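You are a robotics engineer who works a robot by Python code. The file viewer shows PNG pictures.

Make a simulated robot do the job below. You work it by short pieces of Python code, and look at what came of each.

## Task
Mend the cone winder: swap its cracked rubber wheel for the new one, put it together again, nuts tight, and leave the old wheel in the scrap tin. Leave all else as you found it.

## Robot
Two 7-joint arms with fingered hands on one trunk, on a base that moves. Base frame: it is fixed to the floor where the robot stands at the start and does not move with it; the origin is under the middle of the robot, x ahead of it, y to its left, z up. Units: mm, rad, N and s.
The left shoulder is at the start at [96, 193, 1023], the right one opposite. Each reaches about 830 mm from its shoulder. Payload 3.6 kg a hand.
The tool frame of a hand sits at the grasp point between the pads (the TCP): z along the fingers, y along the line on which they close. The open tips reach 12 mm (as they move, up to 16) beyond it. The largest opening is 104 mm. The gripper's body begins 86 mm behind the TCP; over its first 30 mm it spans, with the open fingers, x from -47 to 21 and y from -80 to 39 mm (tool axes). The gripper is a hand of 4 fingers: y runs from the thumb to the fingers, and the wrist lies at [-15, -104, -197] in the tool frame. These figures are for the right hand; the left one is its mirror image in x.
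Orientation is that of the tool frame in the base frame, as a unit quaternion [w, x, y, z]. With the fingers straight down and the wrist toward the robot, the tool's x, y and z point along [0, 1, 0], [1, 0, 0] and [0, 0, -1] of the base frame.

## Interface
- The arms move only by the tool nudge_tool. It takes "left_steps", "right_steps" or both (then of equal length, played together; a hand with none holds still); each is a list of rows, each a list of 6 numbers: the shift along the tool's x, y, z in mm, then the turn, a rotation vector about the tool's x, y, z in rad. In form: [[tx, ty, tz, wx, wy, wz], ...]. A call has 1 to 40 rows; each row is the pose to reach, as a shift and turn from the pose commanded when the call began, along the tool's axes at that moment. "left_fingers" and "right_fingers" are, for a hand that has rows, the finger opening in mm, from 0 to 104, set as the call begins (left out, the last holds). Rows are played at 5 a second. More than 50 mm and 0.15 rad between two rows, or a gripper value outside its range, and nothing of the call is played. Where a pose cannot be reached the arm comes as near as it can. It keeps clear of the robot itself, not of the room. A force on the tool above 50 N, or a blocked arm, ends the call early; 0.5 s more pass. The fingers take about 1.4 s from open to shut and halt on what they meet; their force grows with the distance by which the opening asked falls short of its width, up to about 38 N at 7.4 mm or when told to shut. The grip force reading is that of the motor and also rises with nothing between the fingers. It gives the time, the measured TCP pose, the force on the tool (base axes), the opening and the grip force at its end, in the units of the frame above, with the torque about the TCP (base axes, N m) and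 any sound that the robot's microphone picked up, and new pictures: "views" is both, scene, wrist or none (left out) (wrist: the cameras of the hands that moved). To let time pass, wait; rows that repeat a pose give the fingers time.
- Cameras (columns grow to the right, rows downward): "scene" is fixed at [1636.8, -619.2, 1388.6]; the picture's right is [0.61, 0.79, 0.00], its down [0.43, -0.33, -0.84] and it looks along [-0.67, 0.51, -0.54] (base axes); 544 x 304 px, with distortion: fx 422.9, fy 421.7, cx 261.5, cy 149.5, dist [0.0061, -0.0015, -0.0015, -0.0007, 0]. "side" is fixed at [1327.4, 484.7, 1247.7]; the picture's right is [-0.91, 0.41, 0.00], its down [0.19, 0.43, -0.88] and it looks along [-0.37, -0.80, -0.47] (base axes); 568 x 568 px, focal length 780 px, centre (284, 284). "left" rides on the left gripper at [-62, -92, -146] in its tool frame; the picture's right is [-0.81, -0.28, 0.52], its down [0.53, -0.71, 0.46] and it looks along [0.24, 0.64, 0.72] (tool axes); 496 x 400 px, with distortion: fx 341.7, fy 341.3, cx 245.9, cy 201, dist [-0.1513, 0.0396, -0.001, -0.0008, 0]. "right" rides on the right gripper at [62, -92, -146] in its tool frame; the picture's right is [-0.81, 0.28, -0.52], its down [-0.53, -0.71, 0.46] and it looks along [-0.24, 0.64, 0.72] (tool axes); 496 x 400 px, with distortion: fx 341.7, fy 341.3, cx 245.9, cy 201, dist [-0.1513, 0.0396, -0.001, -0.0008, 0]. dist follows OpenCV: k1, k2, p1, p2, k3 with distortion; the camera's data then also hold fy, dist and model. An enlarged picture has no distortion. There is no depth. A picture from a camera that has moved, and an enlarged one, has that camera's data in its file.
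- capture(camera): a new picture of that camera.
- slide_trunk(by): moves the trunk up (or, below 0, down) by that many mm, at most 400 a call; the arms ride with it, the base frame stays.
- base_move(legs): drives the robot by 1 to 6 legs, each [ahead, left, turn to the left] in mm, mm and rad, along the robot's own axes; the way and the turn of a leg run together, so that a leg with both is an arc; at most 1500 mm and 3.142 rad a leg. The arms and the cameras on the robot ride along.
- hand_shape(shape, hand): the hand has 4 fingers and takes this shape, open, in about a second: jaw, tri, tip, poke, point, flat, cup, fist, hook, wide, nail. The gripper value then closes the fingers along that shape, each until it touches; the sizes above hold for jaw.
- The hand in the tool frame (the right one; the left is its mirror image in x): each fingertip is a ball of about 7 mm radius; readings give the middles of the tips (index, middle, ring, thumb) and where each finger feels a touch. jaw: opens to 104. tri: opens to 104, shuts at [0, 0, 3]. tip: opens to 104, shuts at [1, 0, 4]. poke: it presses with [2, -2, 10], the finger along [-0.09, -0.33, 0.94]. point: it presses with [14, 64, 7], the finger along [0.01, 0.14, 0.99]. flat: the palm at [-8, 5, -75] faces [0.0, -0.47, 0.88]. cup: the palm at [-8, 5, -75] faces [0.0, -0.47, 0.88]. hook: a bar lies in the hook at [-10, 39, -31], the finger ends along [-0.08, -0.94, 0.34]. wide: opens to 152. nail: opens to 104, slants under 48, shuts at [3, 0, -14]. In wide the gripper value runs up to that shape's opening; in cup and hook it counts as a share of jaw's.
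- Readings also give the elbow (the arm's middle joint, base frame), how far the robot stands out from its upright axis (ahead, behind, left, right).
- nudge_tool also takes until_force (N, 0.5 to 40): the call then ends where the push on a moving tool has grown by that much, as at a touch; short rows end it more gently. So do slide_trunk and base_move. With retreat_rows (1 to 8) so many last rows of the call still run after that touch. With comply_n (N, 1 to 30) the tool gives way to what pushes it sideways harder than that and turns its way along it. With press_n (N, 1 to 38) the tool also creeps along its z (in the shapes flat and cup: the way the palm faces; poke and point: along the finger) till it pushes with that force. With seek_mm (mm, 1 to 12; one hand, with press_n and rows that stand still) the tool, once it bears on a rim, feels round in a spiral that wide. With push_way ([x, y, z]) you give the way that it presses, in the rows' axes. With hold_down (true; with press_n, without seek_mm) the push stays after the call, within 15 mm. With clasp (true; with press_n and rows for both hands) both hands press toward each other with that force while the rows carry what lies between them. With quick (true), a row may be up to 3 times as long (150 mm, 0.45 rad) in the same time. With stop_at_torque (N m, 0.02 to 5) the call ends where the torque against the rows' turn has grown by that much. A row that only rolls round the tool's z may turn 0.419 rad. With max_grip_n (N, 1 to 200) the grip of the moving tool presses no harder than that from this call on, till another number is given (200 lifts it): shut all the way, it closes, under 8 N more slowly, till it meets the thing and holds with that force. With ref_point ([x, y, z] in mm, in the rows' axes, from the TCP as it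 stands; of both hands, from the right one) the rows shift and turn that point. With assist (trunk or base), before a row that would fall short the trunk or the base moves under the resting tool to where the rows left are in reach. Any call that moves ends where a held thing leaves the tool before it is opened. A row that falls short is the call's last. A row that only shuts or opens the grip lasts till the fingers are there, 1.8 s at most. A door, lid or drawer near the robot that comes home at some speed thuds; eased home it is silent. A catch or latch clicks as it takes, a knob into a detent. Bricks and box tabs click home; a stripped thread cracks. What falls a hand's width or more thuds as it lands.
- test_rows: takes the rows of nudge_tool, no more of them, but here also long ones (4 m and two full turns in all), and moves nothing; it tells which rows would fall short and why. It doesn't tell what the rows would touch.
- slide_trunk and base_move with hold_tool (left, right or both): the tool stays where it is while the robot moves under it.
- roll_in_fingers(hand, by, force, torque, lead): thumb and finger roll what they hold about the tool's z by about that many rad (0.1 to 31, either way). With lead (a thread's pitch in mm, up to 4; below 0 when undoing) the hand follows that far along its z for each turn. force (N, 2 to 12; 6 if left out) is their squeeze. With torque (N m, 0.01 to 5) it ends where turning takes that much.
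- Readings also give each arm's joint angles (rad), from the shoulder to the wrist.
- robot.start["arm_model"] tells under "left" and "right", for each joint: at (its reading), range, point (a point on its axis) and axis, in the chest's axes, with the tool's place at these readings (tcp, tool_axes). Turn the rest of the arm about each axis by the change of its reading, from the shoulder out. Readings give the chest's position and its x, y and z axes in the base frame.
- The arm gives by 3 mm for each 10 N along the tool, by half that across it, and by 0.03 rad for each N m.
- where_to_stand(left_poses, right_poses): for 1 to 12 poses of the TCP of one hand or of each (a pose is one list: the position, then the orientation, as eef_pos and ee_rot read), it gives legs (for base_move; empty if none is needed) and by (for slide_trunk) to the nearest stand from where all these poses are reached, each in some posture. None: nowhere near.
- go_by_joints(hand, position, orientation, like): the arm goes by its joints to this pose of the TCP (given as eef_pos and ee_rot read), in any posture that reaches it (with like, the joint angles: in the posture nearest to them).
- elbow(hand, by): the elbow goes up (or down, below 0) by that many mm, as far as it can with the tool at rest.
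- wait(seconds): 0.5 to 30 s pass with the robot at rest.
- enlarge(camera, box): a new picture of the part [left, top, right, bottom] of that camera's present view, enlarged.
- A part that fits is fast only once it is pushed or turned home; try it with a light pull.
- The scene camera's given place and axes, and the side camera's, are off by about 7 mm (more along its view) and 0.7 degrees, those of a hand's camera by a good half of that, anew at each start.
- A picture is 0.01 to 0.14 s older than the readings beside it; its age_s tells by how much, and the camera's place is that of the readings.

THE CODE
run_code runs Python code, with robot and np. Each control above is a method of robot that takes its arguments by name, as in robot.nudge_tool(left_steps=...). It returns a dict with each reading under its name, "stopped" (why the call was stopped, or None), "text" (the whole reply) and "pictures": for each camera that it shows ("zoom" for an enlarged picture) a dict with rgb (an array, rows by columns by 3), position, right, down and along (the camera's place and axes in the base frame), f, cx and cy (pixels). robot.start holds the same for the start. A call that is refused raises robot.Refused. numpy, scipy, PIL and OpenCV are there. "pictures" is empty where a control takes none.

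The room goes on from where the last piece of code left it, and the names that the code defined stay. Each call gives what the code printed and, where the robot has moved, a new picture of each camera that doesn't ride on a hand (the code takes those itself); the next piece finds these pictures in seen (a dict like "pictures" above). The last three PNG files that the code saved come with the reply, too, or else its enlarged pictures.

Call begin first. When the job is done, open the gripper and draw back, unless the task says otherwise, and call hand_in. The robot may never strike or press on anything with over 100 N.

Request:
begin()

```text
The code runs in /workdir/runs/start0.
clock: 0.0
left_eef_pos: [487.6, 187.0, 990.8]
left_ee_rot: [0.0, 0.707, 0.707, -0.001]
left_wrist_force: [0.7, 0.2, -0.3]
left_moment: [-0.01, 0.04, 0.01]
left_width: 103.9
left_gripper_force: 0.1
left_shape: jaw
left_fingertips: [[-5.8, 57.8, 3.3], [11.0, 58.6, 4.0], [27.4, 59.2, 0.6], [0.2, -58.9, 2.7]]
left_joint angles: [1.998, 0.834, -0.668, 2.175, 1.204, -2.011, 1.004]
left_elbow: [321.0, 412.3, 996.4]
right_eef_pos: [449.2, -143.4, 994.3]
right_ee_rot: [0.0, 0.707, 0.707, 0.001]
right_wrist_force: [-0.4, 0.8, 0.4]
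right_moment: [0.01, -0.01, -0.01]
right_width: 103.4
right_gripper_force: 0.1
right_shape: jaw
right_fingertips: [[6.0, 58.4, 2.7], [-10.5, 59.1, 4.3], [-27.9, 59.4, -0.2], [0.2, -59.7, 1.7]]
right_joint angles: [2.178, 0.803, -0.84, 2.29, -1.803, 2.011, -1.876]
right_elbow: [328.2, -400.9, 1031.2]
trunk travel left (down, up): [-250.0, 286.0]
robot x, y, heading: [-0.3, 0.3, 0.0]
stands out: [564.0, 292.0, 488.0, 477.0]
chest position: [79.0, 0.1, 1034.3]
chest axes: [[0.8012, 0.0, -0.5984], [0.0, 1.0, 0.0], [0.5984, 0.0, 0.8012]]
at 0 s; pictures: scene, side
```

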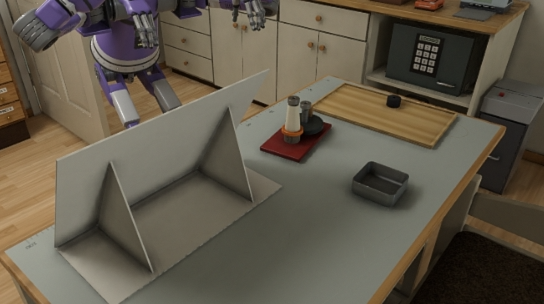

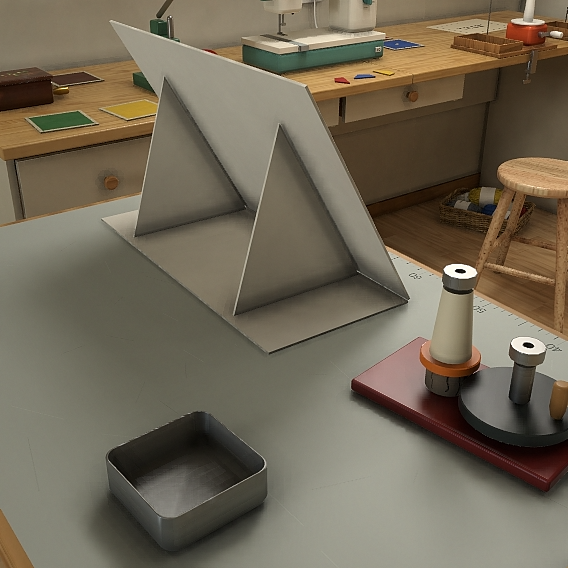

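```python
from PIL import Image
import cv2, json
def save(p,name,scale=1):
    im=Image.fromarray(np.asarray(p['rgb']).astype(np.uint8))
    if scale!=1: im=im.resize((int(im.width*scale),int(im.height*scale)),Image.LANCZOS)
    im.save(name)
print(robot.start.keys())
for k,v in robot.start['pictures'].items():
    print(k,{a:b for a,b in v.items() if a!='rgb'})
r=robot.enlarge(camera='side',box=[340,240,568,500]); save(r['pictures']['zoom'],'a.png')
print({a:b for a,b in r['pictures']['zoom'].items() if a!='rgb'})
r=robot.capture(camera='left'); save(r['pictures']['left'],'b.png',1.5)
print({a:b for a,b in r['pictures']['left'].items() if a!='rgb'})
r=robot.capture(camera='right'); save(r['pictures']['right'],'c.png',1.5)
print(robot.start['arm_model'])
```

```text
dict_keys(['stopped', 'text', 'clock', 'left_eef_pos', 'left_ee_rot', 'left_wrist_force', 'left_moment', 'left_width', 'left_gripper_force', 'left_shape', 'left_fingertips', 'left_joint angles', 'left_elbow', 'right_eef_pos', 'right_ee_rot', 'right_wrist_force', 'right_moment', 'right_width', 'right_gripper_force', 'right_shape', 'right_fingertips', 'right_joint angles', 'right_elbow', 'trunk travel left (down, up)', 'robot x, y, heading', 'stands out', 'chest position', 'chest axes', 'pictures', 'arm_model'])
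scene {'position': array([1636.8, -619.2, 1388.6]), 'right': array([0.6092, 0.793 , 0.    ]), 'down': array([ 0.4294, -0.3298, -0.8407]), 'along': array([-0.6667,  0.5122, -0.5414]), 'f': 422.9, 'cx': 261.5, 'cy': 149.5, 'fy': 421.7, 'dist': array([ 0.0061, -0.0015, -0.0015, -0.0007,  0.    ]), 'model': 'radial', 'age_s': 0.035}
right {'position': array([ 356.4,  -81.9, 1139. ]), 'right': array([ 0.2757, -0.8095,  0.5185]), 'down': array([-0.7131, -0.5339, -0.4543]), 'along': array([ 0.6445, -0.2445, -0.7244]), 'f': 341.7, 'cx': 245.9, 'cy': 201.0, 'fy': 341.3, 'dist': array([-0.1513,  0.0396, -0.001 , -0.0008,  0.    ]), 'model': 'radial', 'age_s': 0.021}
left {'position': array([ 395.9,  125.9, 1137.6]), 'right': array([-0.275 , -0.8108, -0.5168]), 'down': array([-0.7145,  0.5319, -0.4544]), 'along': array([ 0.6433,  0.2443, -0.7256]), 'f': 341.7, 'cx': 245.9, 'cy': 201.0, 'fy': 341.3, 'dist': array([-0.1513,  0.0396, -0.001 , -0.0008,  0.    ]), 'model': 'radial', 'age_s': 0.037}
side {'position': array([1327.4,  484.7, 1247.7]), 'right': array([-0.9103,  0.4139,  0.    ]), 'down': array([ 0.1945,  0.4279, -0.8827]), 'along': array([-0.3653, -0.8035, -0.47  ]), 'f': 780.3, 'cx': 284.0, 'cy': 284.0, 'age_s': 0.03}
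{'position': array([1327.4,  484.7, 1247.7]), 'right': array([-0.9103,  0.4139,  0.    ]), 'down': array([ 0.1945,  0.4279, -0.8827]), 'along': array([-0.3653, -0.8035, -0.47  ]), 'f': 1704.6, 'cx': -52.4, 'cy': 96.1, 'age_s': 0.03}
{'position': array([ 395.9,  125.9, 1137.6]), 'right': array([-0.275 , -0.8108, -0.5168]), 'down': array([-0.7145,  0.5319, -0.4544]), 'along': array([ 0.6433,  0.2443, -0.7256]), 'f': 341.7, 'cx': 245.9, 'cy': 201.0, 'fy': 341.3, 'dist': array([-0.1513,  0.0396, -0.001 , -0.0008,  0.    ]), 'model': 'radial', 'age_s': 0.037}
{'left': {'at': [1.9984, 0.83374, -0.66776, 2.17451, 1.2034, -2.0101, 1.00304], 'range': [[-1.15192, 2.96706], [-0.40143, 2.56563], [-2.56563, 2.56563], [0.03491, 2.51327], [-2.86234, 2.86234], [-2.00713, 2.00713], [-3.00197, 3.00197]], 'point': [[20.0, 124.6, 0.0], [20.0, 192.6, 0.0], [77.3, 261.9, 26.1], [213.5, 411.5, 113.4], [204.6, 352.0, 189.1], [151.4, 202.6, 303.9], [204.2, 202.6, 288.5]], 'axis': [[0.0, -1.0, 0.0], [-0.4147, 0.0, 0.9099], [-0.6116, -0.7404, -0.2788], [0.7858, -0.5278, -0.3223], [0.2719, 0.763, -0.5864], [-0.2362, -0.5378, -0.8093], [-0.96, 0.0001, 0.2801]], 'slides': [False, False, False, False, False, False, False], 'tcp': [353.1, 187.6, 208.3], 'tool_axes': [[0.0, 1.0, -0.0002], [0.8014, 0.0001, 0.5981], [0.5981, -0.0002, -0.8014]]}, 'right': {'at': [2.17835, 0.80215, -0.83985, 2.29022, -1.80293, 2.00975, -1.87693], 'range': [[-1.15192, 2.96706], [-0.40143, 2.56563], [-2.56563, 2.56563], [0.03491, 2.51327], [-2.86234, 2.86234], [-2.00713, 2.00713], [-3.00197, 3.00197]], 'point': [[20.0, -124.6, 0.0], [20.0, -192.6, 0.0], [73.4, -259.9, 37.1], [199.8, -401.8, 148.7], [182.8, -328.1, 208.9], [117.8, -159.1, 283.4], [170.6, -159.1, 268.1]], 'axis': [[0.0, -1.0, 0.0], [0.5708, 0.0, -0.8211], [0.5708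, -0.7189, 0.3968], [-0.819, -0.4641, 0.3374], [-0.3321, 0.863, 0.3807], [-0.2668, 0.3011, -0.9155], [0.9601, 0.0004, -0.2797]], 'slides': [False, False, False, False, False, False, False], 'tcp': [319.5, -144.0, 187.9], 'tool_axes': [[-0.0004, 1.0, -0.0001], [0.8012, 0.0004, 0.5984], [0.5984, 0.0002, -0.8012]]}}
at 0 s; pictures: a.png, b.png, c.png
```

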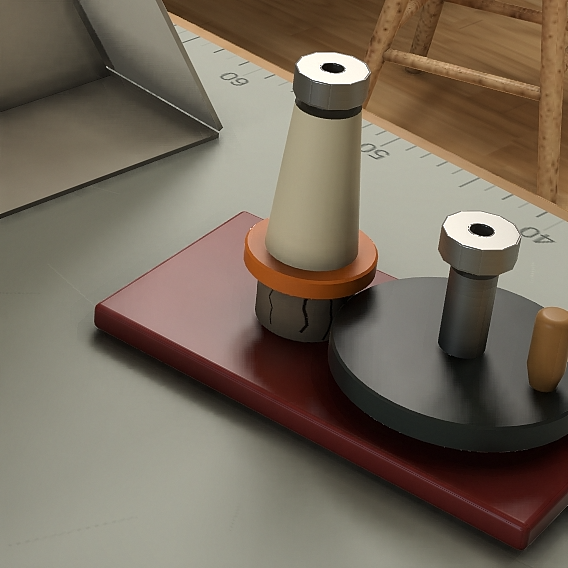

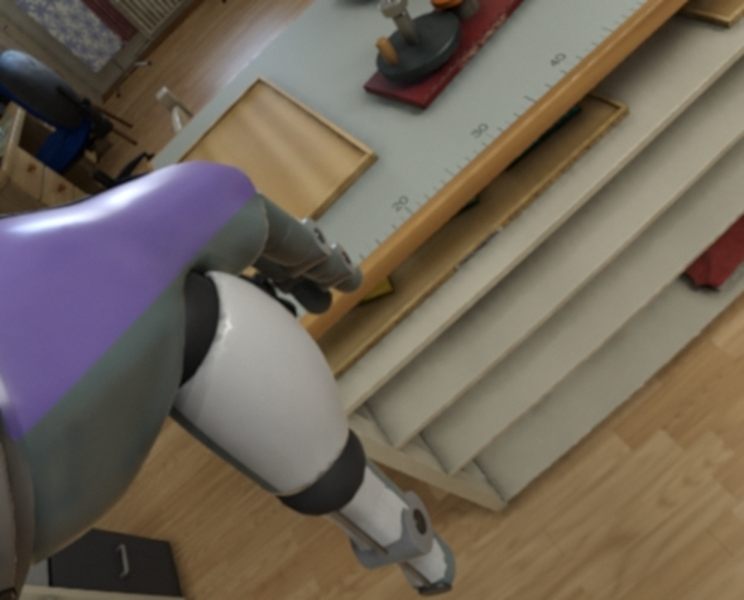

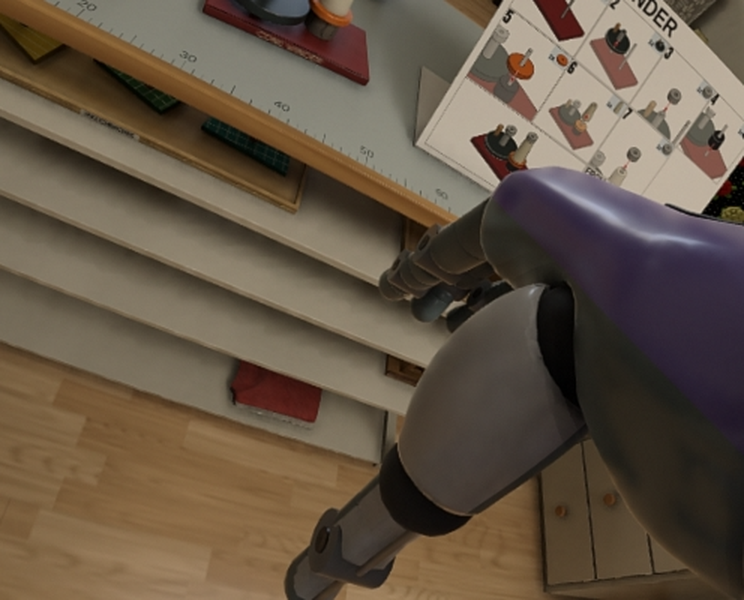

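```python
from scipy.spatial.transform import Rotation as Rot
def ray(p,u,v):
    fx=p['f']; fy=p.get('fy',fx)
    if 'dist' in p and p['dist'] is not None:
        K=np.array([[fx,0,p['cx']],[0,fy,p['cy']],[0,0,1.]])
        x,y=cv2.undistortPoints(np.array([[[u,v]]],float),K,np.array(p['dist'],float))[0,0]
    else:
        x=(u-p['cx'])/fx; y=(v-p['cy'])/fy
    d=np.array(p['right'])*x+np.array(p['down'])*y+np.array(p['along'])
    return np.array(p['position'],float), d/np.linalg.norm(d)
def proj(p,X):
    X=np.atleast_2d(np.array(X,float))-p['position']
    c=np.stack([X@p['right'],X@p['down'],X@p['along']],1)
    fx=p['f']; fy=p.get('fy',fx)
    K=np.array([[fx,0,p['cx']],[0,fy,p['cy']],[0,0,1.]])
    d=np.array(p.get('dist',np.zeros(5)),float)
    return cv2.projectPoints(c,np.zeros(3),np.zeros(3),K,d)[0][:,0]
def tri(*obs):
    A=np.zeros((3,3));b=np.zeros(3);rs=[]
    for p,u,v in obs:
        o,d=ray(p,u,v); M=np.eye(3)-np.outer(d,d); A+=M;b+=M@o; rs.append((o,M))
    X=np.linalg.solve(A,b)
    return X.round(1),[round(float(np.linalg.norm(M@(X-o))),1) for o,M in rs]
def onz(p,u,v,z):
    o,d=ray(p,u,v); return (o+d*(z-o[2])/d[2]).round(1)
S0=robot.start['pictures']
r=robot.enlarge(camera='scene',box=[240,75,350,175]); Z1=r['pictures']['zoom']; save(Z1,'a.png',1.5)
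r=robot.enlarge(camera='scene',box=[310,65,470,160]); Z2=r['pictures']['zoom']; save(Z2,'b.png',1.5)
r=robot.enlarge(camera='right',box=[270,0,496,150]); Z3=r['pictures']['zoom']; save(Z3,'c.png',2)
print(Z1['rgb'].shape,Z2['rgb'].shape)
print('nut1',tri((S0['scene'],293.5,98),(S0['side'],460,271)))
print('nut2',tri((S0['scene'],306,103),(S0['side'],527,345)))
print('board corner',tri((S0['scene'],283,186),(S0['side'],269,352)))
print('base corner',tri((S0['scene'],299,160),(S0['side'],352,381)))
```

```text
(307, 544, 3) (307, 544, 3)
nut1 (array([946.8,   7.1, 942.1]), [2.8, 2.8])
nut2 (array([922.5,  73.3, 899.2]), [3.1, 3.1])
board corner (array([1069.5, -126.2,  812.9]), [4.5, 4.5])
base corner (array([1023.1,  -37.1,  821. ]), [4.2, 4.2])
at 0 s; pictures: a.png, b.png, c.png
```

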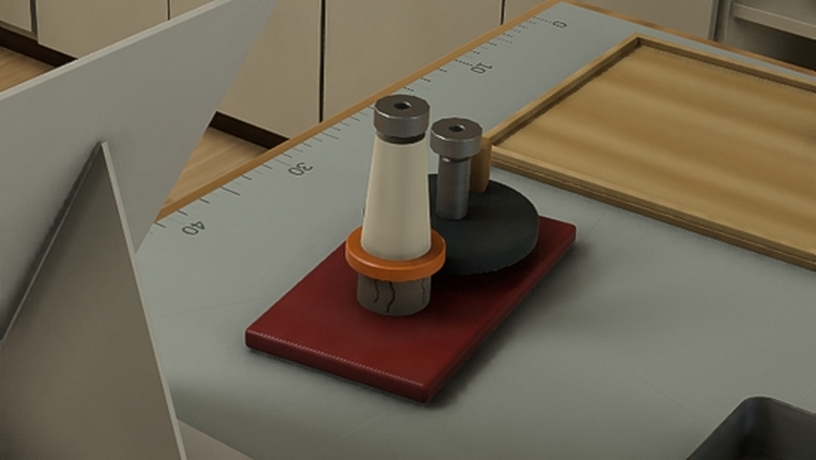

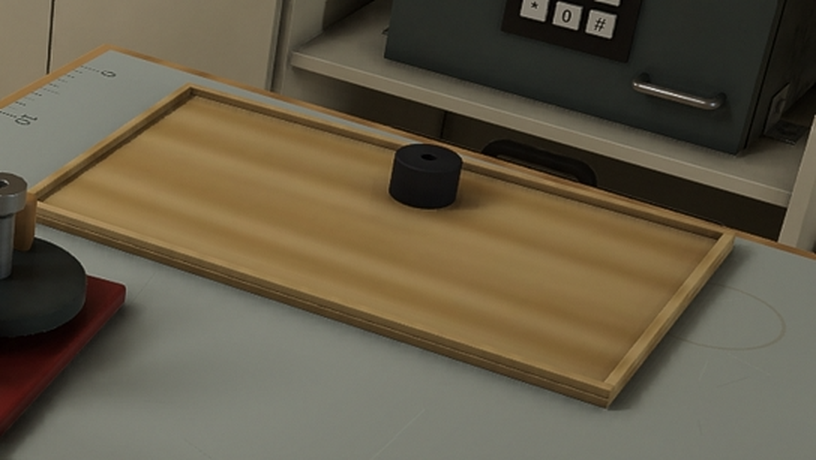

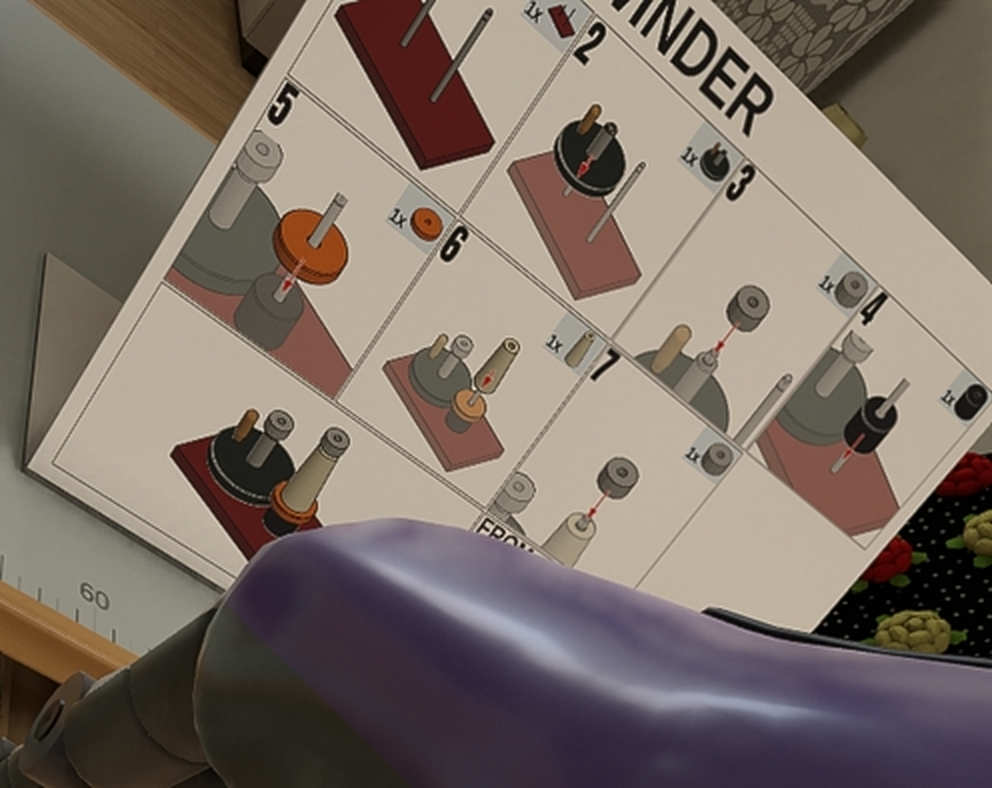

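```python
ST=dict(robot.start)
def upd(r):
    for k,v in r.items():
        if k not in('pictures','text'): ST[k]=v
    return r
def q2R(q): return Rot.from_quat([q[1],q[2],q[3],q[0]]).as_matrix()
def R2q(R):
    q=Rot.from_matrix(R).as_quat(); return [float(q[3]),float(q[0]),float(q[1]),float(q[2])]
def pose(h): return np.array(ST[h+'_eef_pos'],float), q2R(ST[h+'_ee_rot'])
RD=np.array([[0,1,0],[1,0,0],[0,0,-1.]]).T
def Rz(a): return Rot.from_rotvec([0,0,a]).as_matrix()
def Ry(a): return Rot.from_rotvec([0,a,0]).as_matrix()
def Rx(a): return Rot.from_rotvec([a,0,0]).as_matrix()
def rows_to(h,P,R=None,step=40,astep=0.12,minrows=1):
    p0,R0=pose(h)
    if R is None: R=R0
    t=R0.T@(np.array(P,float)-p0); w=Rot.from_matrix(R0.T@R).as_rotvec()
    n=int(max(minrows,np.ceil(np.linalg.norm(t)/step),np.ceil(np.linalg.norm(w)/astep)))
    return [[float(x) for x in np.r_[t,w]*(i+1)/n] for i in range(n)]
def brief(h,r):
    p,R=pose(h)
    print(h,'pos',p.round(1),'z',R[:,2].round(3),'y',R[:,1].round(3),'F',r.get(h+'_wrist_force'),'M',r.get(h+'_moment'),'w',r.get(h+'_width'),'gf',r.get(h+'_gripper_force'),'stop',r.get('stopped'))
def go(h,P,R=None,fingers=None,step=40,astep=0.12,minrows=1,quiet=False,**kw):
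    rows=rows_to(h,P,R,step,astep,minrows)
    a={h+'_steps':rows}
    if fingers is not None: a[h+'_fingers']=fingers
    r=upd(robot.nudge_tool(**a,**kw))
    if not quiet: brief(h,r)
    return r
def test(h,P,R=None):
    r=robot.test_rows(**{h+'_steps':rows_to(h,P,R)}); print(r['text']); return r
def cap(c): return robot.capture(camera=c)['pictures'][c]
def zoom(c,box): return robot.enlarge(camera=c,box=[int(b) for b in box])['pictures']['zoom']
Rv=Ry(-0.45)@RD
test('right',[520,-330,1090],Rv)
r=go('right',[520,-330,1090],Rv)
print(r['text'])
p=cap('right'); save(p,'a.png',2)
```

```text
every row is in reach
right fingertips at the last pose, as now bent (base frame): [[573.0, -324.0, 1112.0], [574.0, -341.0, 1112.0], [573.0, -358.0, 1115.0], [467.0, -331.0, 1062.0]]
right pos [ 519.6 -331.  1091. ] z [ 0.432 -0.003 -0.902] y [0.902 0.005 0.432] F [0.5, -0.1, -0.1] M [-0.02, -0.02, 0.01] w 103.7 gf 0.0 stop None
clock: 1.9
left_eef_pos: [487.7, 187.2, 990.7]
left_ee_rot: [0.0, 0.707, 0.707, -0.001]
left_wrist_force: [0.8, -0.2, 0.4]
left_moment: [-0.02, 0.0, -0.03]
left_width: 103.9
left_gripper_force: 0.0
left_shape: jaw
left_fingertips: [[-5.8, 57.8, 3.3], [11.0, 58.6, 4.0], [27.4, 59.2, 0.6], [0.2, -58.9, 2.7]]
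left_joint angles: [1.995, 0.834, -0.668, 2.176, 1.203, -2.007, 1.004]
left_elbow: [320.3, 415.1, 997.6]
right_eef_pos: [519.6, -331.0, 1091.0]
right_ee_rot: [0.158, 0.688, 0.691, 0.155]
right_wrist_force: [0.5, -0.1, -0.1]
right_moment: [-0.02, -0.02, 0.01]
right_width: 103.7
right_gripper_force: 0.0
right_shape: jaw
right_fingertips: [[6.0, 58.4, 2.7], [-10.5, 59.1, 4.3], [-27.9, 59.4, -0.2], [0.2, -59.7, 1.7]]
right_joint angles: [2.122, 1.382, -0.717, 2.096, -1.888, 1.386, -2.492]
right_elbow: [176.7, -494.4, 1037.8]
right joints allow a turn about the tool's z of: [1.222, -0.349]
trunk travel left (down, up): [-250.0, 286.0]
robot x, y, heading: [-0.3, 0.3, 0.0]
stands out: [584.0, 292.0, 488.0, 566.0]
chest position: [79.5, -0.6, 1035.2]
chest axes: [[0.8017, 0.0, -0.5978], [0.0, 1.0, -0.0001], [0.5978, 0.0001, 0.8017]]
at 2 s; pictures: scene, side, a.png
```

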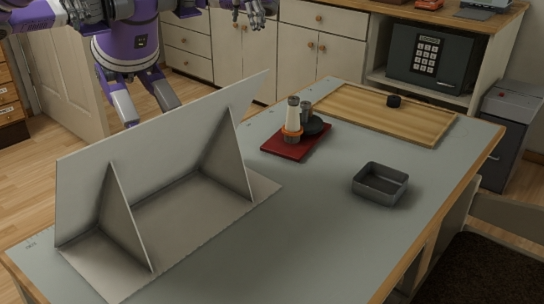

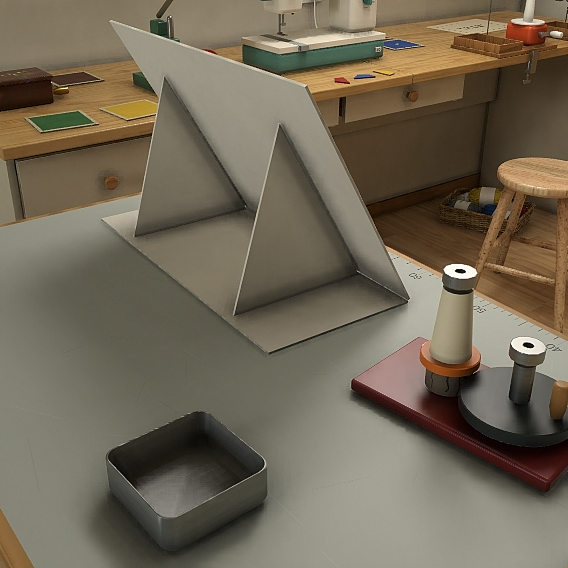

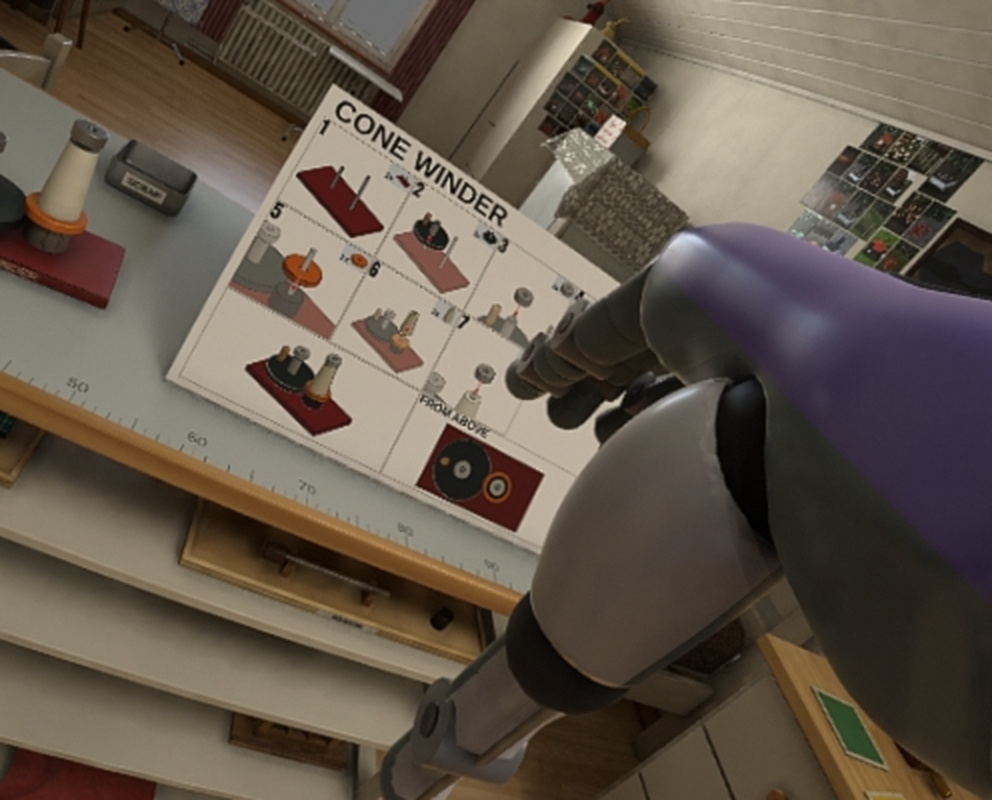

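```python
PB0=p
r=go('right',[530,-400,1090],Rz(-0.15)@Ry(-0.4)@RD)
PB1=cap('right'); save(PB1,'a.png',2)
```

```text
right pos [ 528.  -401.1 1087.9] z [ 0.387 -0.058 -0.92 ] y [ 0.909 -0.144  0.392] F [-0.9, 0.1, 0.3] M [-0.02, -0.01, -0.06] w 103.7 gf 0.1 stop None
at 3 s; pictures: scene, side, a.png
```

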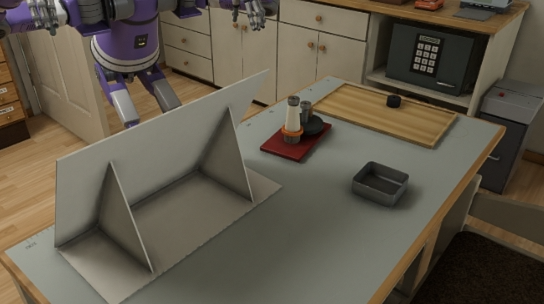

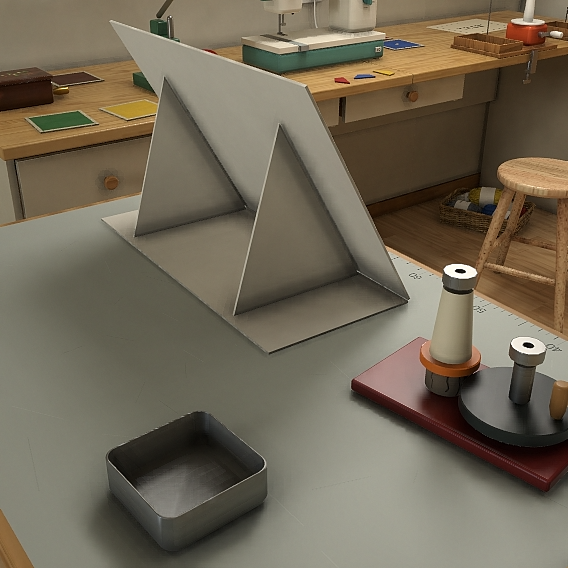

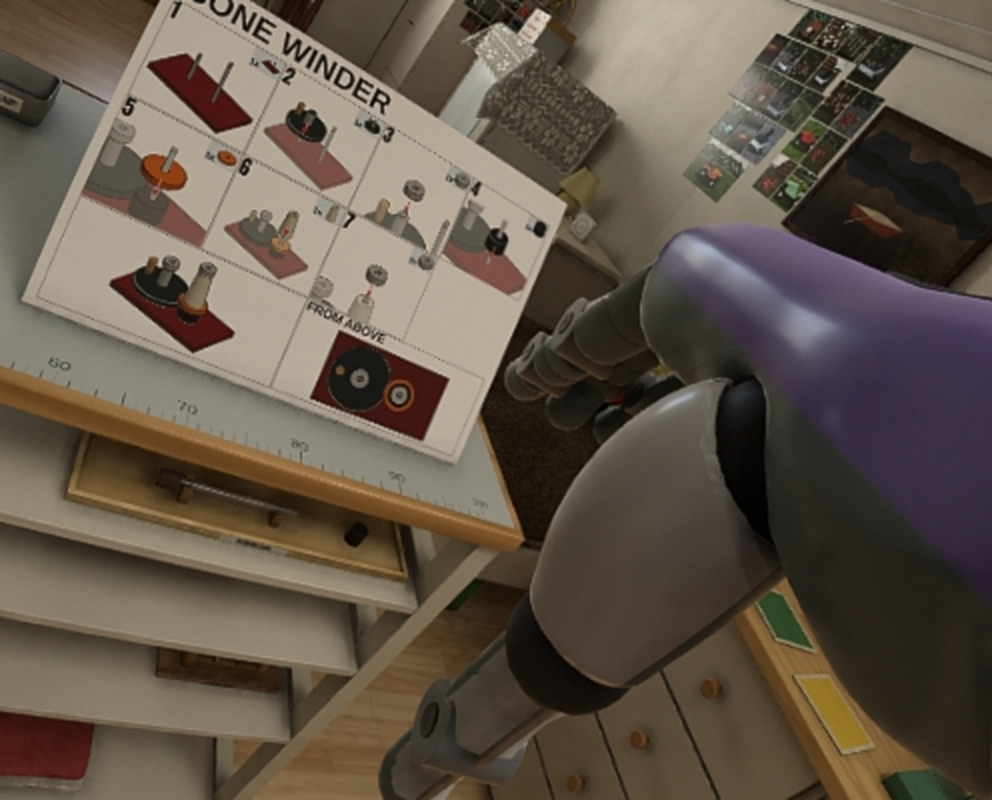

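```python
save(zoom('right',[0,0,290,240]),'a.png',2.2)
save(zoom('right',[20,200,220,310]),'b.png',2)
save(zoom('right',[130,50,290,180]),'c.png',2)
```

```text
at 3 s; pictures: a.png, b.png, c.png
```

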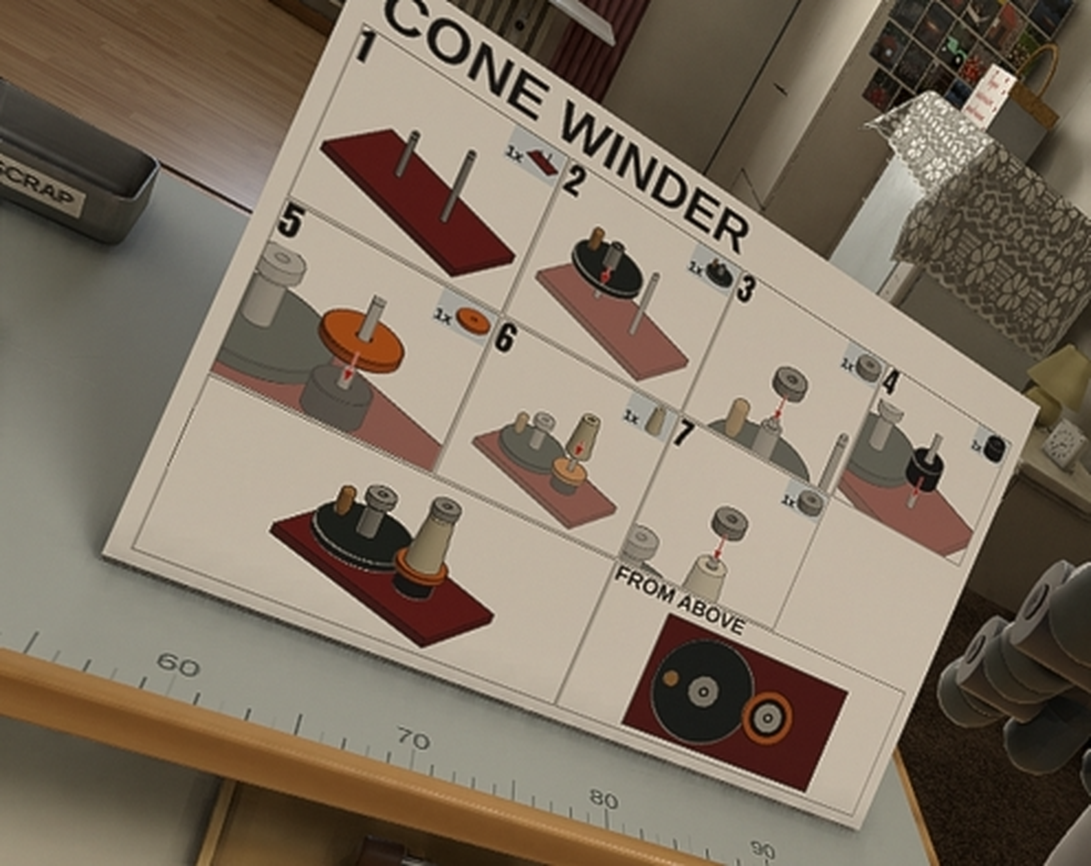

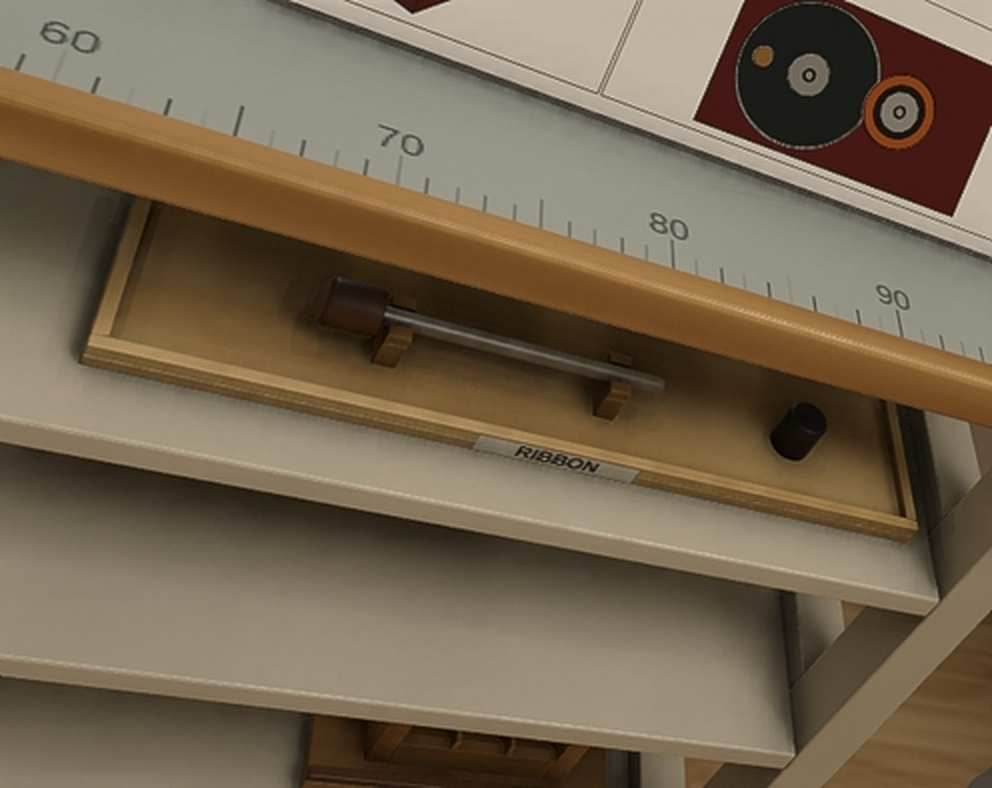

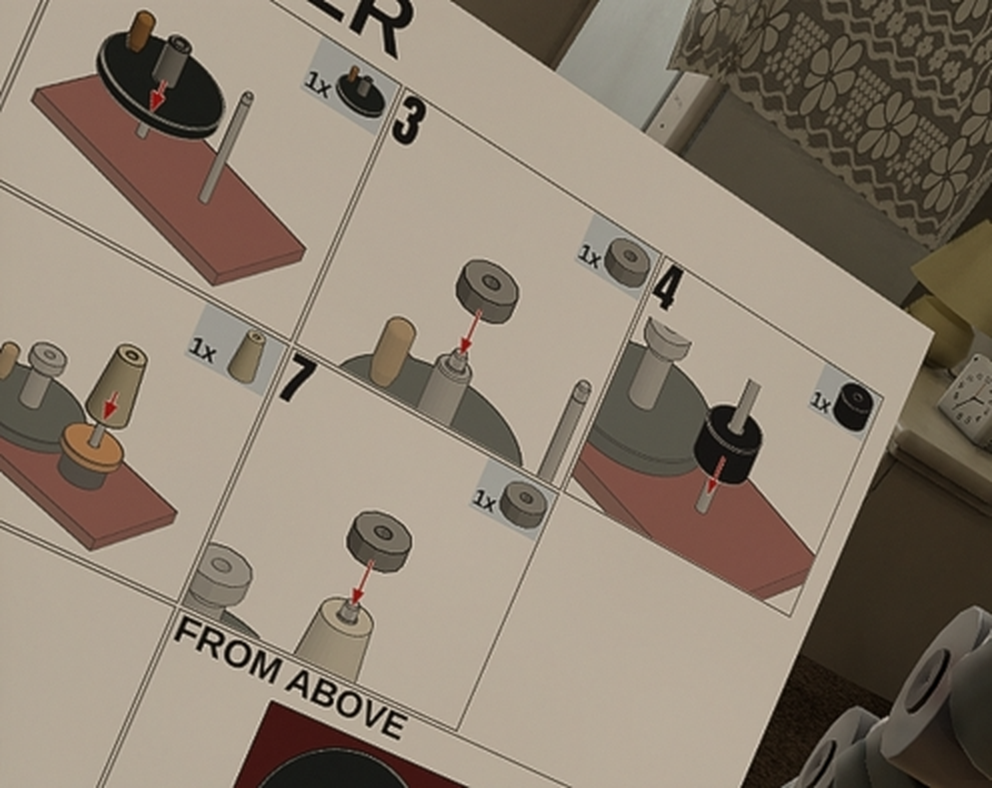

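```python
zt=812
sc=S0['scene']
print('tray corners',[onz(Z2,u/1.5,v/1.5,zt+14) for u,v in [(190,87),(735,235),(610,392),(25,205)]])
print('new wheel top',onz(Z2,428/1.5,157/1.5,zt+28))
print('table corners',onz(sc,329,76,zt),onz(sc,505,127,zt),onz(sc,3,252,zt))
print('tin',[onz(S0['side'],u,v,zt+35) for u,v in [(200,411),(268,462),(165,517),(106,455)]])
print('tin',[onz(sc,u,v,zt+35) for u,v in [(369,161),(410,176),(394,197),(351,180)]])
print('edge',onz(PB0,0,190,zt),onz(PB0,250,295,zt), onz(PB1,260,270,zt))
print('board top', tri((sc,269,69),(S0['side'],307,86)),tri((sc,57,159),(S0['side'],110,21)))
print('board bottom',onz(S0['side'],409,300,zt))
print('base',[onz(Z1,u/1.5,v/1.5,zt+12) for u,v in [(246,332),(428,388),(576,226)]])
q=R2q(RD)
P=[[947,7,940]+q,[947,7,1010]+q,[947,7,835]+q,[922,73,895]+q,[1020,350,835]+q,[1190,85,880]+q,[900,240,830]+q]
print(robot.where_to_stand(left_poses=P)['text'])
print(robot.where_to_stand(left_poses=P[:5]+P[6:])['text'])
```

```text
tray corners [array([791.9, 371.8, 826. ]), array([1132.9,  468. ,  826. ]), array([1189.3,  259. ,  826. ]), array([851.5, 164.7, 826. ])]
new wheel top [974.4 385.2 840. ]
table corners [696.4 396.9 812. ] [1243.7  524.5  812. ] [ 915.  -658.8  812. ]
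tin [array([1173.5,  -23.6,  847. ]), array([1147. ,   58.3,  847. ]), array([1235.4,   81.1,  847. ]), array([ 1.2579e+03, -1.0000e+00,  8.4700e+02])]
tin [array([1157. ,   57.1,  847. ]), array([1248.9,   82.3,  847. ]), array([1273.1,   -3.3,  847. ]), array([1181.2,  -29.1,  847. ])]
edge [782.5 -81.7 812. ] [ 879.9 -532.2  812. ] [ 904.3 -671.4  812. ]
board top (array([1025.9, -132.5, 1076.4]), [2.9, 2.9]) (array([1101.3, -550.6, 1074.7]), [1.5, 1.5])
board bottom [ 874.7 -165.5  812. ]
base [array([930.3, -81.8, 824. ]), array([1030.7,  -39.8,  824. ]), array([956.4, 143.9, 824. ])]
legs: [[450.0, -75.0, 0.0], [0.0, 0.0, -0.262]]
by: -100.0
legs: [[375.0, 0.0, 0.0]]
by: 0.0
at 3 s; pictures: scene, side
```

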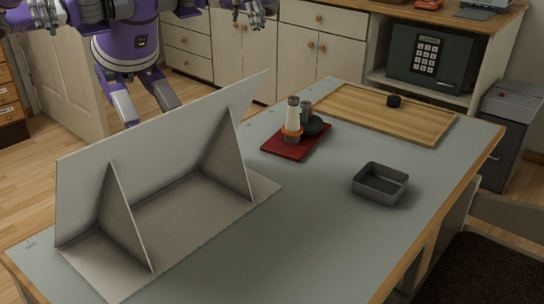

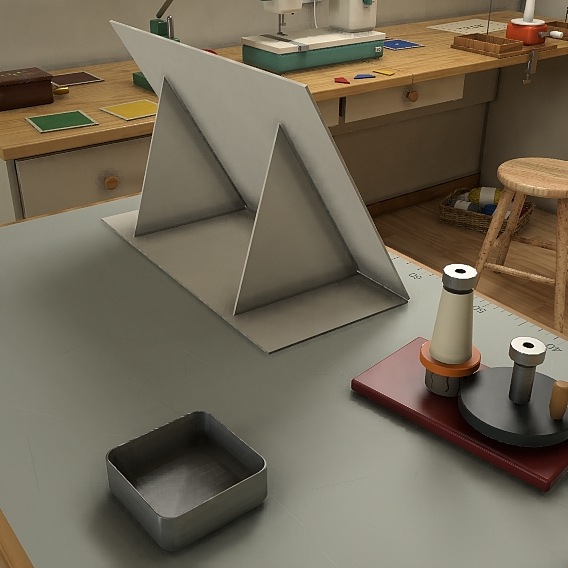

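```python
r=go('right',[470,-190,990],RD)
r=upd(robot.slide_trunk(by=120)); print(r['text'])
save(zoom('scene',[0,0,300,170]),'a.png',1.8)
```

```text
right pos [ 470.8 -188.4  990.4] z [ 0.006 -0.003 -1.   ] y [1.    0.003 0.006] F [-0.4, 0.0, 0.9] M [-0.01, -0.02, 0.01] w 103.7 gf 0.0 stop None
clock: 6.4
left_eef_pos: [487.6, 187.6, 1109.9]
left_ee_rot: [0.0, 0.707, 0.707, -0.001]
left_wrist_force: [1.0, 0.6, -0.1]
left_moment: [0.01, 0.0, 0.01]
left_width: 103.9
left_gripper_force: 0.1
left_shape: jaw
left_fingertips: [[-5.8, 57.8, 3.3], [11.0, 58.6, 4.0], [27.4, 59.2, 0.6], [0.2, -58.9, 2.7]]
left_joint angles: [1.901, 0.791, -0.667, 2.091, 1.157, -2.014, 0.941]
left_elbow: [310.5, 401.8, 1107.5]
right_eef_pos: [471.6, -188.1, 1109.6]
right_ee_rot: [0.002, 0.706, 0.708, 0.001]
right_wrist_force: [-0.7, -0.8, 0.1]
right_moment: [0.0, 0.0, 0.01]
right_width: 103.7
right_gripper_force: 0.0
right_shape: jaw
right_fingertips: [[6.0, 58.4, 2.7], [-10.5, 59.1, 4.3], [-27.9, 59.4, -0.2], [0.2, -59.7, 1.7]]
right_joint angles: [2.046, 0.915, -0.846, 2.149, -1.855, 1.89, -2.108]
right_elbow: [283.7, -429.6, 1143.2]
trunk travel left (down, up): [-370.0, 166.0]
robot x, y, heading: [-0.3, 0.3, 0.0]
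stands out: [563.0, 268.0, 479.0, 502.0]
chest position: [59.4, 0.2, 1143.9]
chest axes: [[0.8608, 0.0, -0.509], [0.0, 1.0, 0.0], [0.509, 0.0, 0.8608]]
at 6 s; pictures: scene, side, a.png
```

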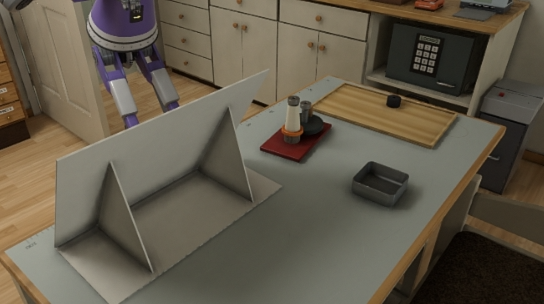

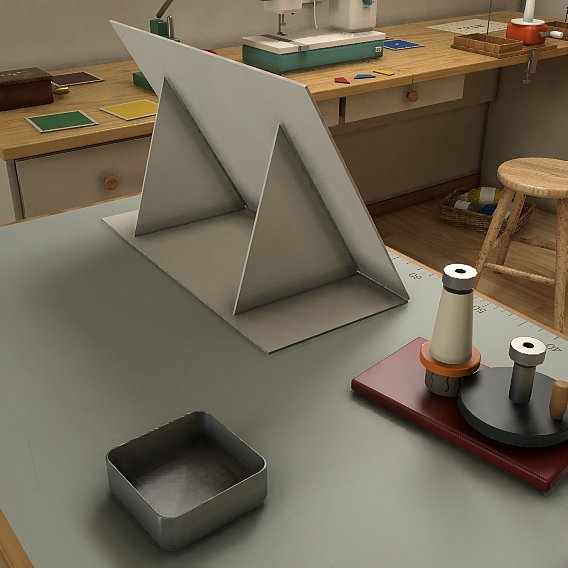

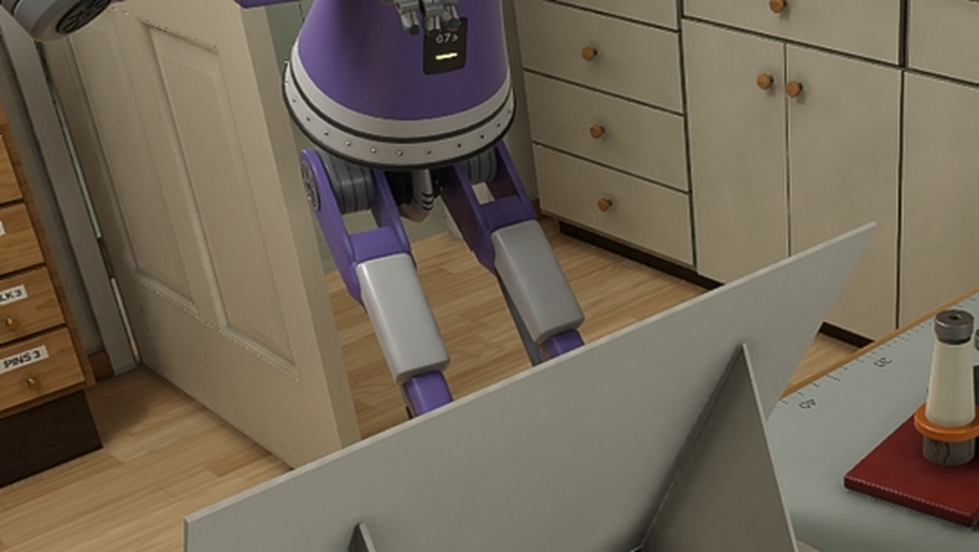

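```python
r=upd(robot.base_move(legs=[[0,0,0.2],[385,-115,0]])); print(r['text'])
PL=cap('left'); PR=cap('right'); save(PL,'a.png',1.6); save(PR,'b.png',1.6)
```

```text
clock: 10.0
left_eef_pos: [832.7, 247.1, 1109.3]
left_ee_rot: [0.0, 0.631, 0.776, 0.0]
left_wrist_force: [0.5, 0.2, -0.6]
left_moment: [0.0, 0.02, 0.0]
left_width: 103.9
left_gripper_force: 0.1
left_shape: jaw
left_fingertips: [[-5.8, 57.8, 3.3], [11.0, 58.6, 4.0], [27.4, 59.2, 0.6], [0.2, -58.9, 2.7]]
left_joint angles: [1.904, 0.787, -0.667, 2.089, 1.157, -2.014, 0.941]
left_elbow: [612.1, 419.3, 1110.8]
right_eef_pos: [893.1, -125.2, 1110.9]
right_ee_rot: [-0.001, 0.63, 0.777, 0.001]
right_wrist_force: [0.0, 0.0, -0.1]
right_moment: [0.02, 0.02, 0.01]
right_width: 103.7
right_gripper_force: 0.0
right_shape: jaw
right_fingertips: [[6.0, 58.4, 2.7], [-10.5, 59.1, 4.3], [-27.9, 59.4, -0.2], [0.2, -59.7, 1.7]]
right_joint angles: [2.047, 0.915, -0.845, 2.147, -1.852, 1.892, -2.108]
right_elbow: [757.6, -395.4, 1140.0]
trunk travel left (down, up): [-367.0, 169.0]
robot x, y, heading: [391.3, -36.8, 0.204]
stands out: [564.0, 268.0, 478.0, 502.0]
chest position: [451.5, -24.2, 1145.0]
chest axes: [[0.8427, 0.175, -0.5092], [-0.2033, 0.9791, 0.0], [0.4986, 0.1035, 0.8606]]
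at 10 s; pictures: scene, side, a.png, b.png
```

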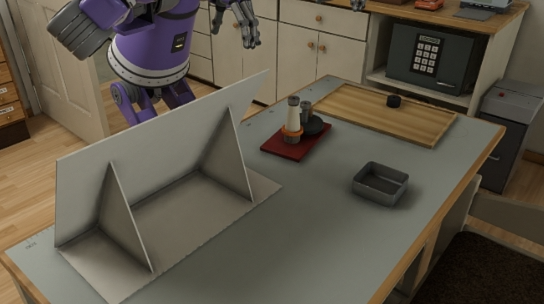

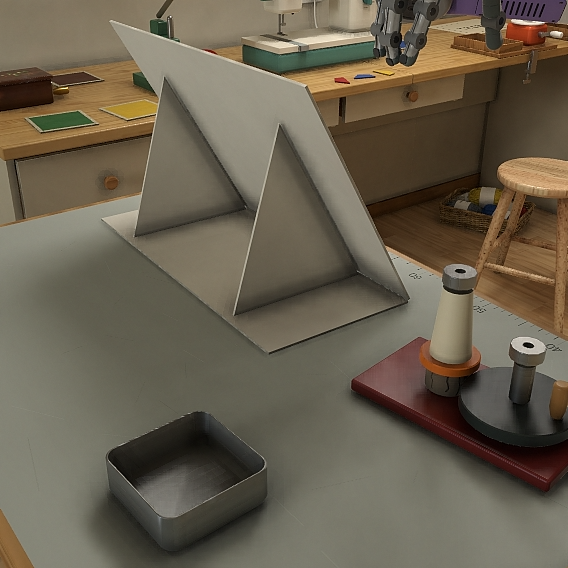

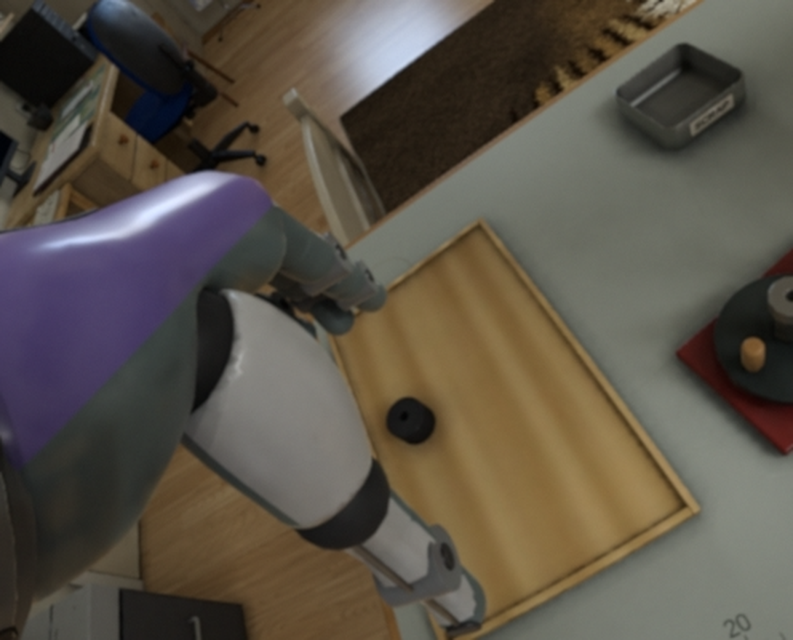

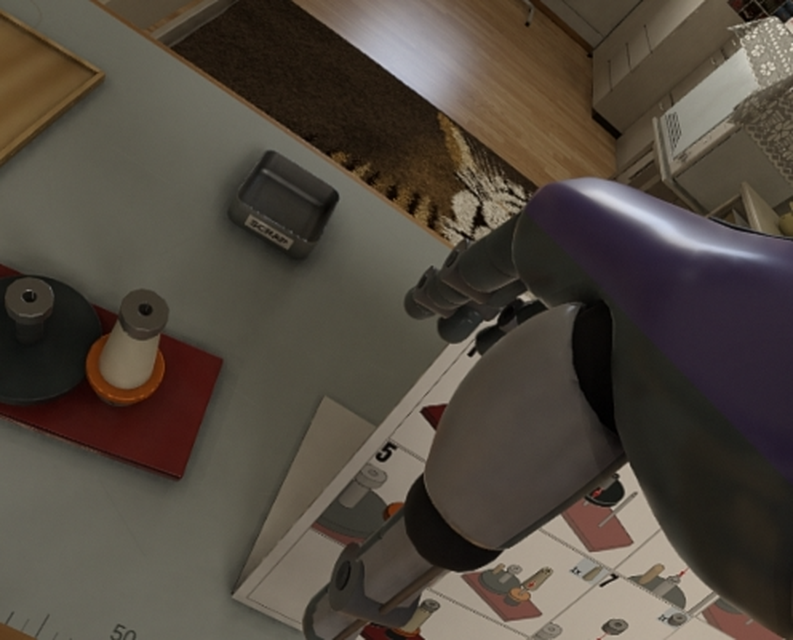

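```python
ZR=zoom('right',[0,150,150,300]); save(ZR,'a.png',2)
ZS=zoom('side',[400,255,550,405]); save(ZS,'b.png',1.6)
ZC=zoom('scene',[250,90,350,150]); save(ZC,'c.png',2)
for z in (ZR,ZS,ZC): print(z['rgb'].shape,z['f'],z['cx'],z['cy'])
```

```text
(394, 496, 3) 820.8 688.0 132.4
(568, 568, 3) 2954.7 -439.3 109.8
(307, 544, 3) 2161.2 75.0 304.5
at 10 s; pictures: a.png, b.png, c.png
```

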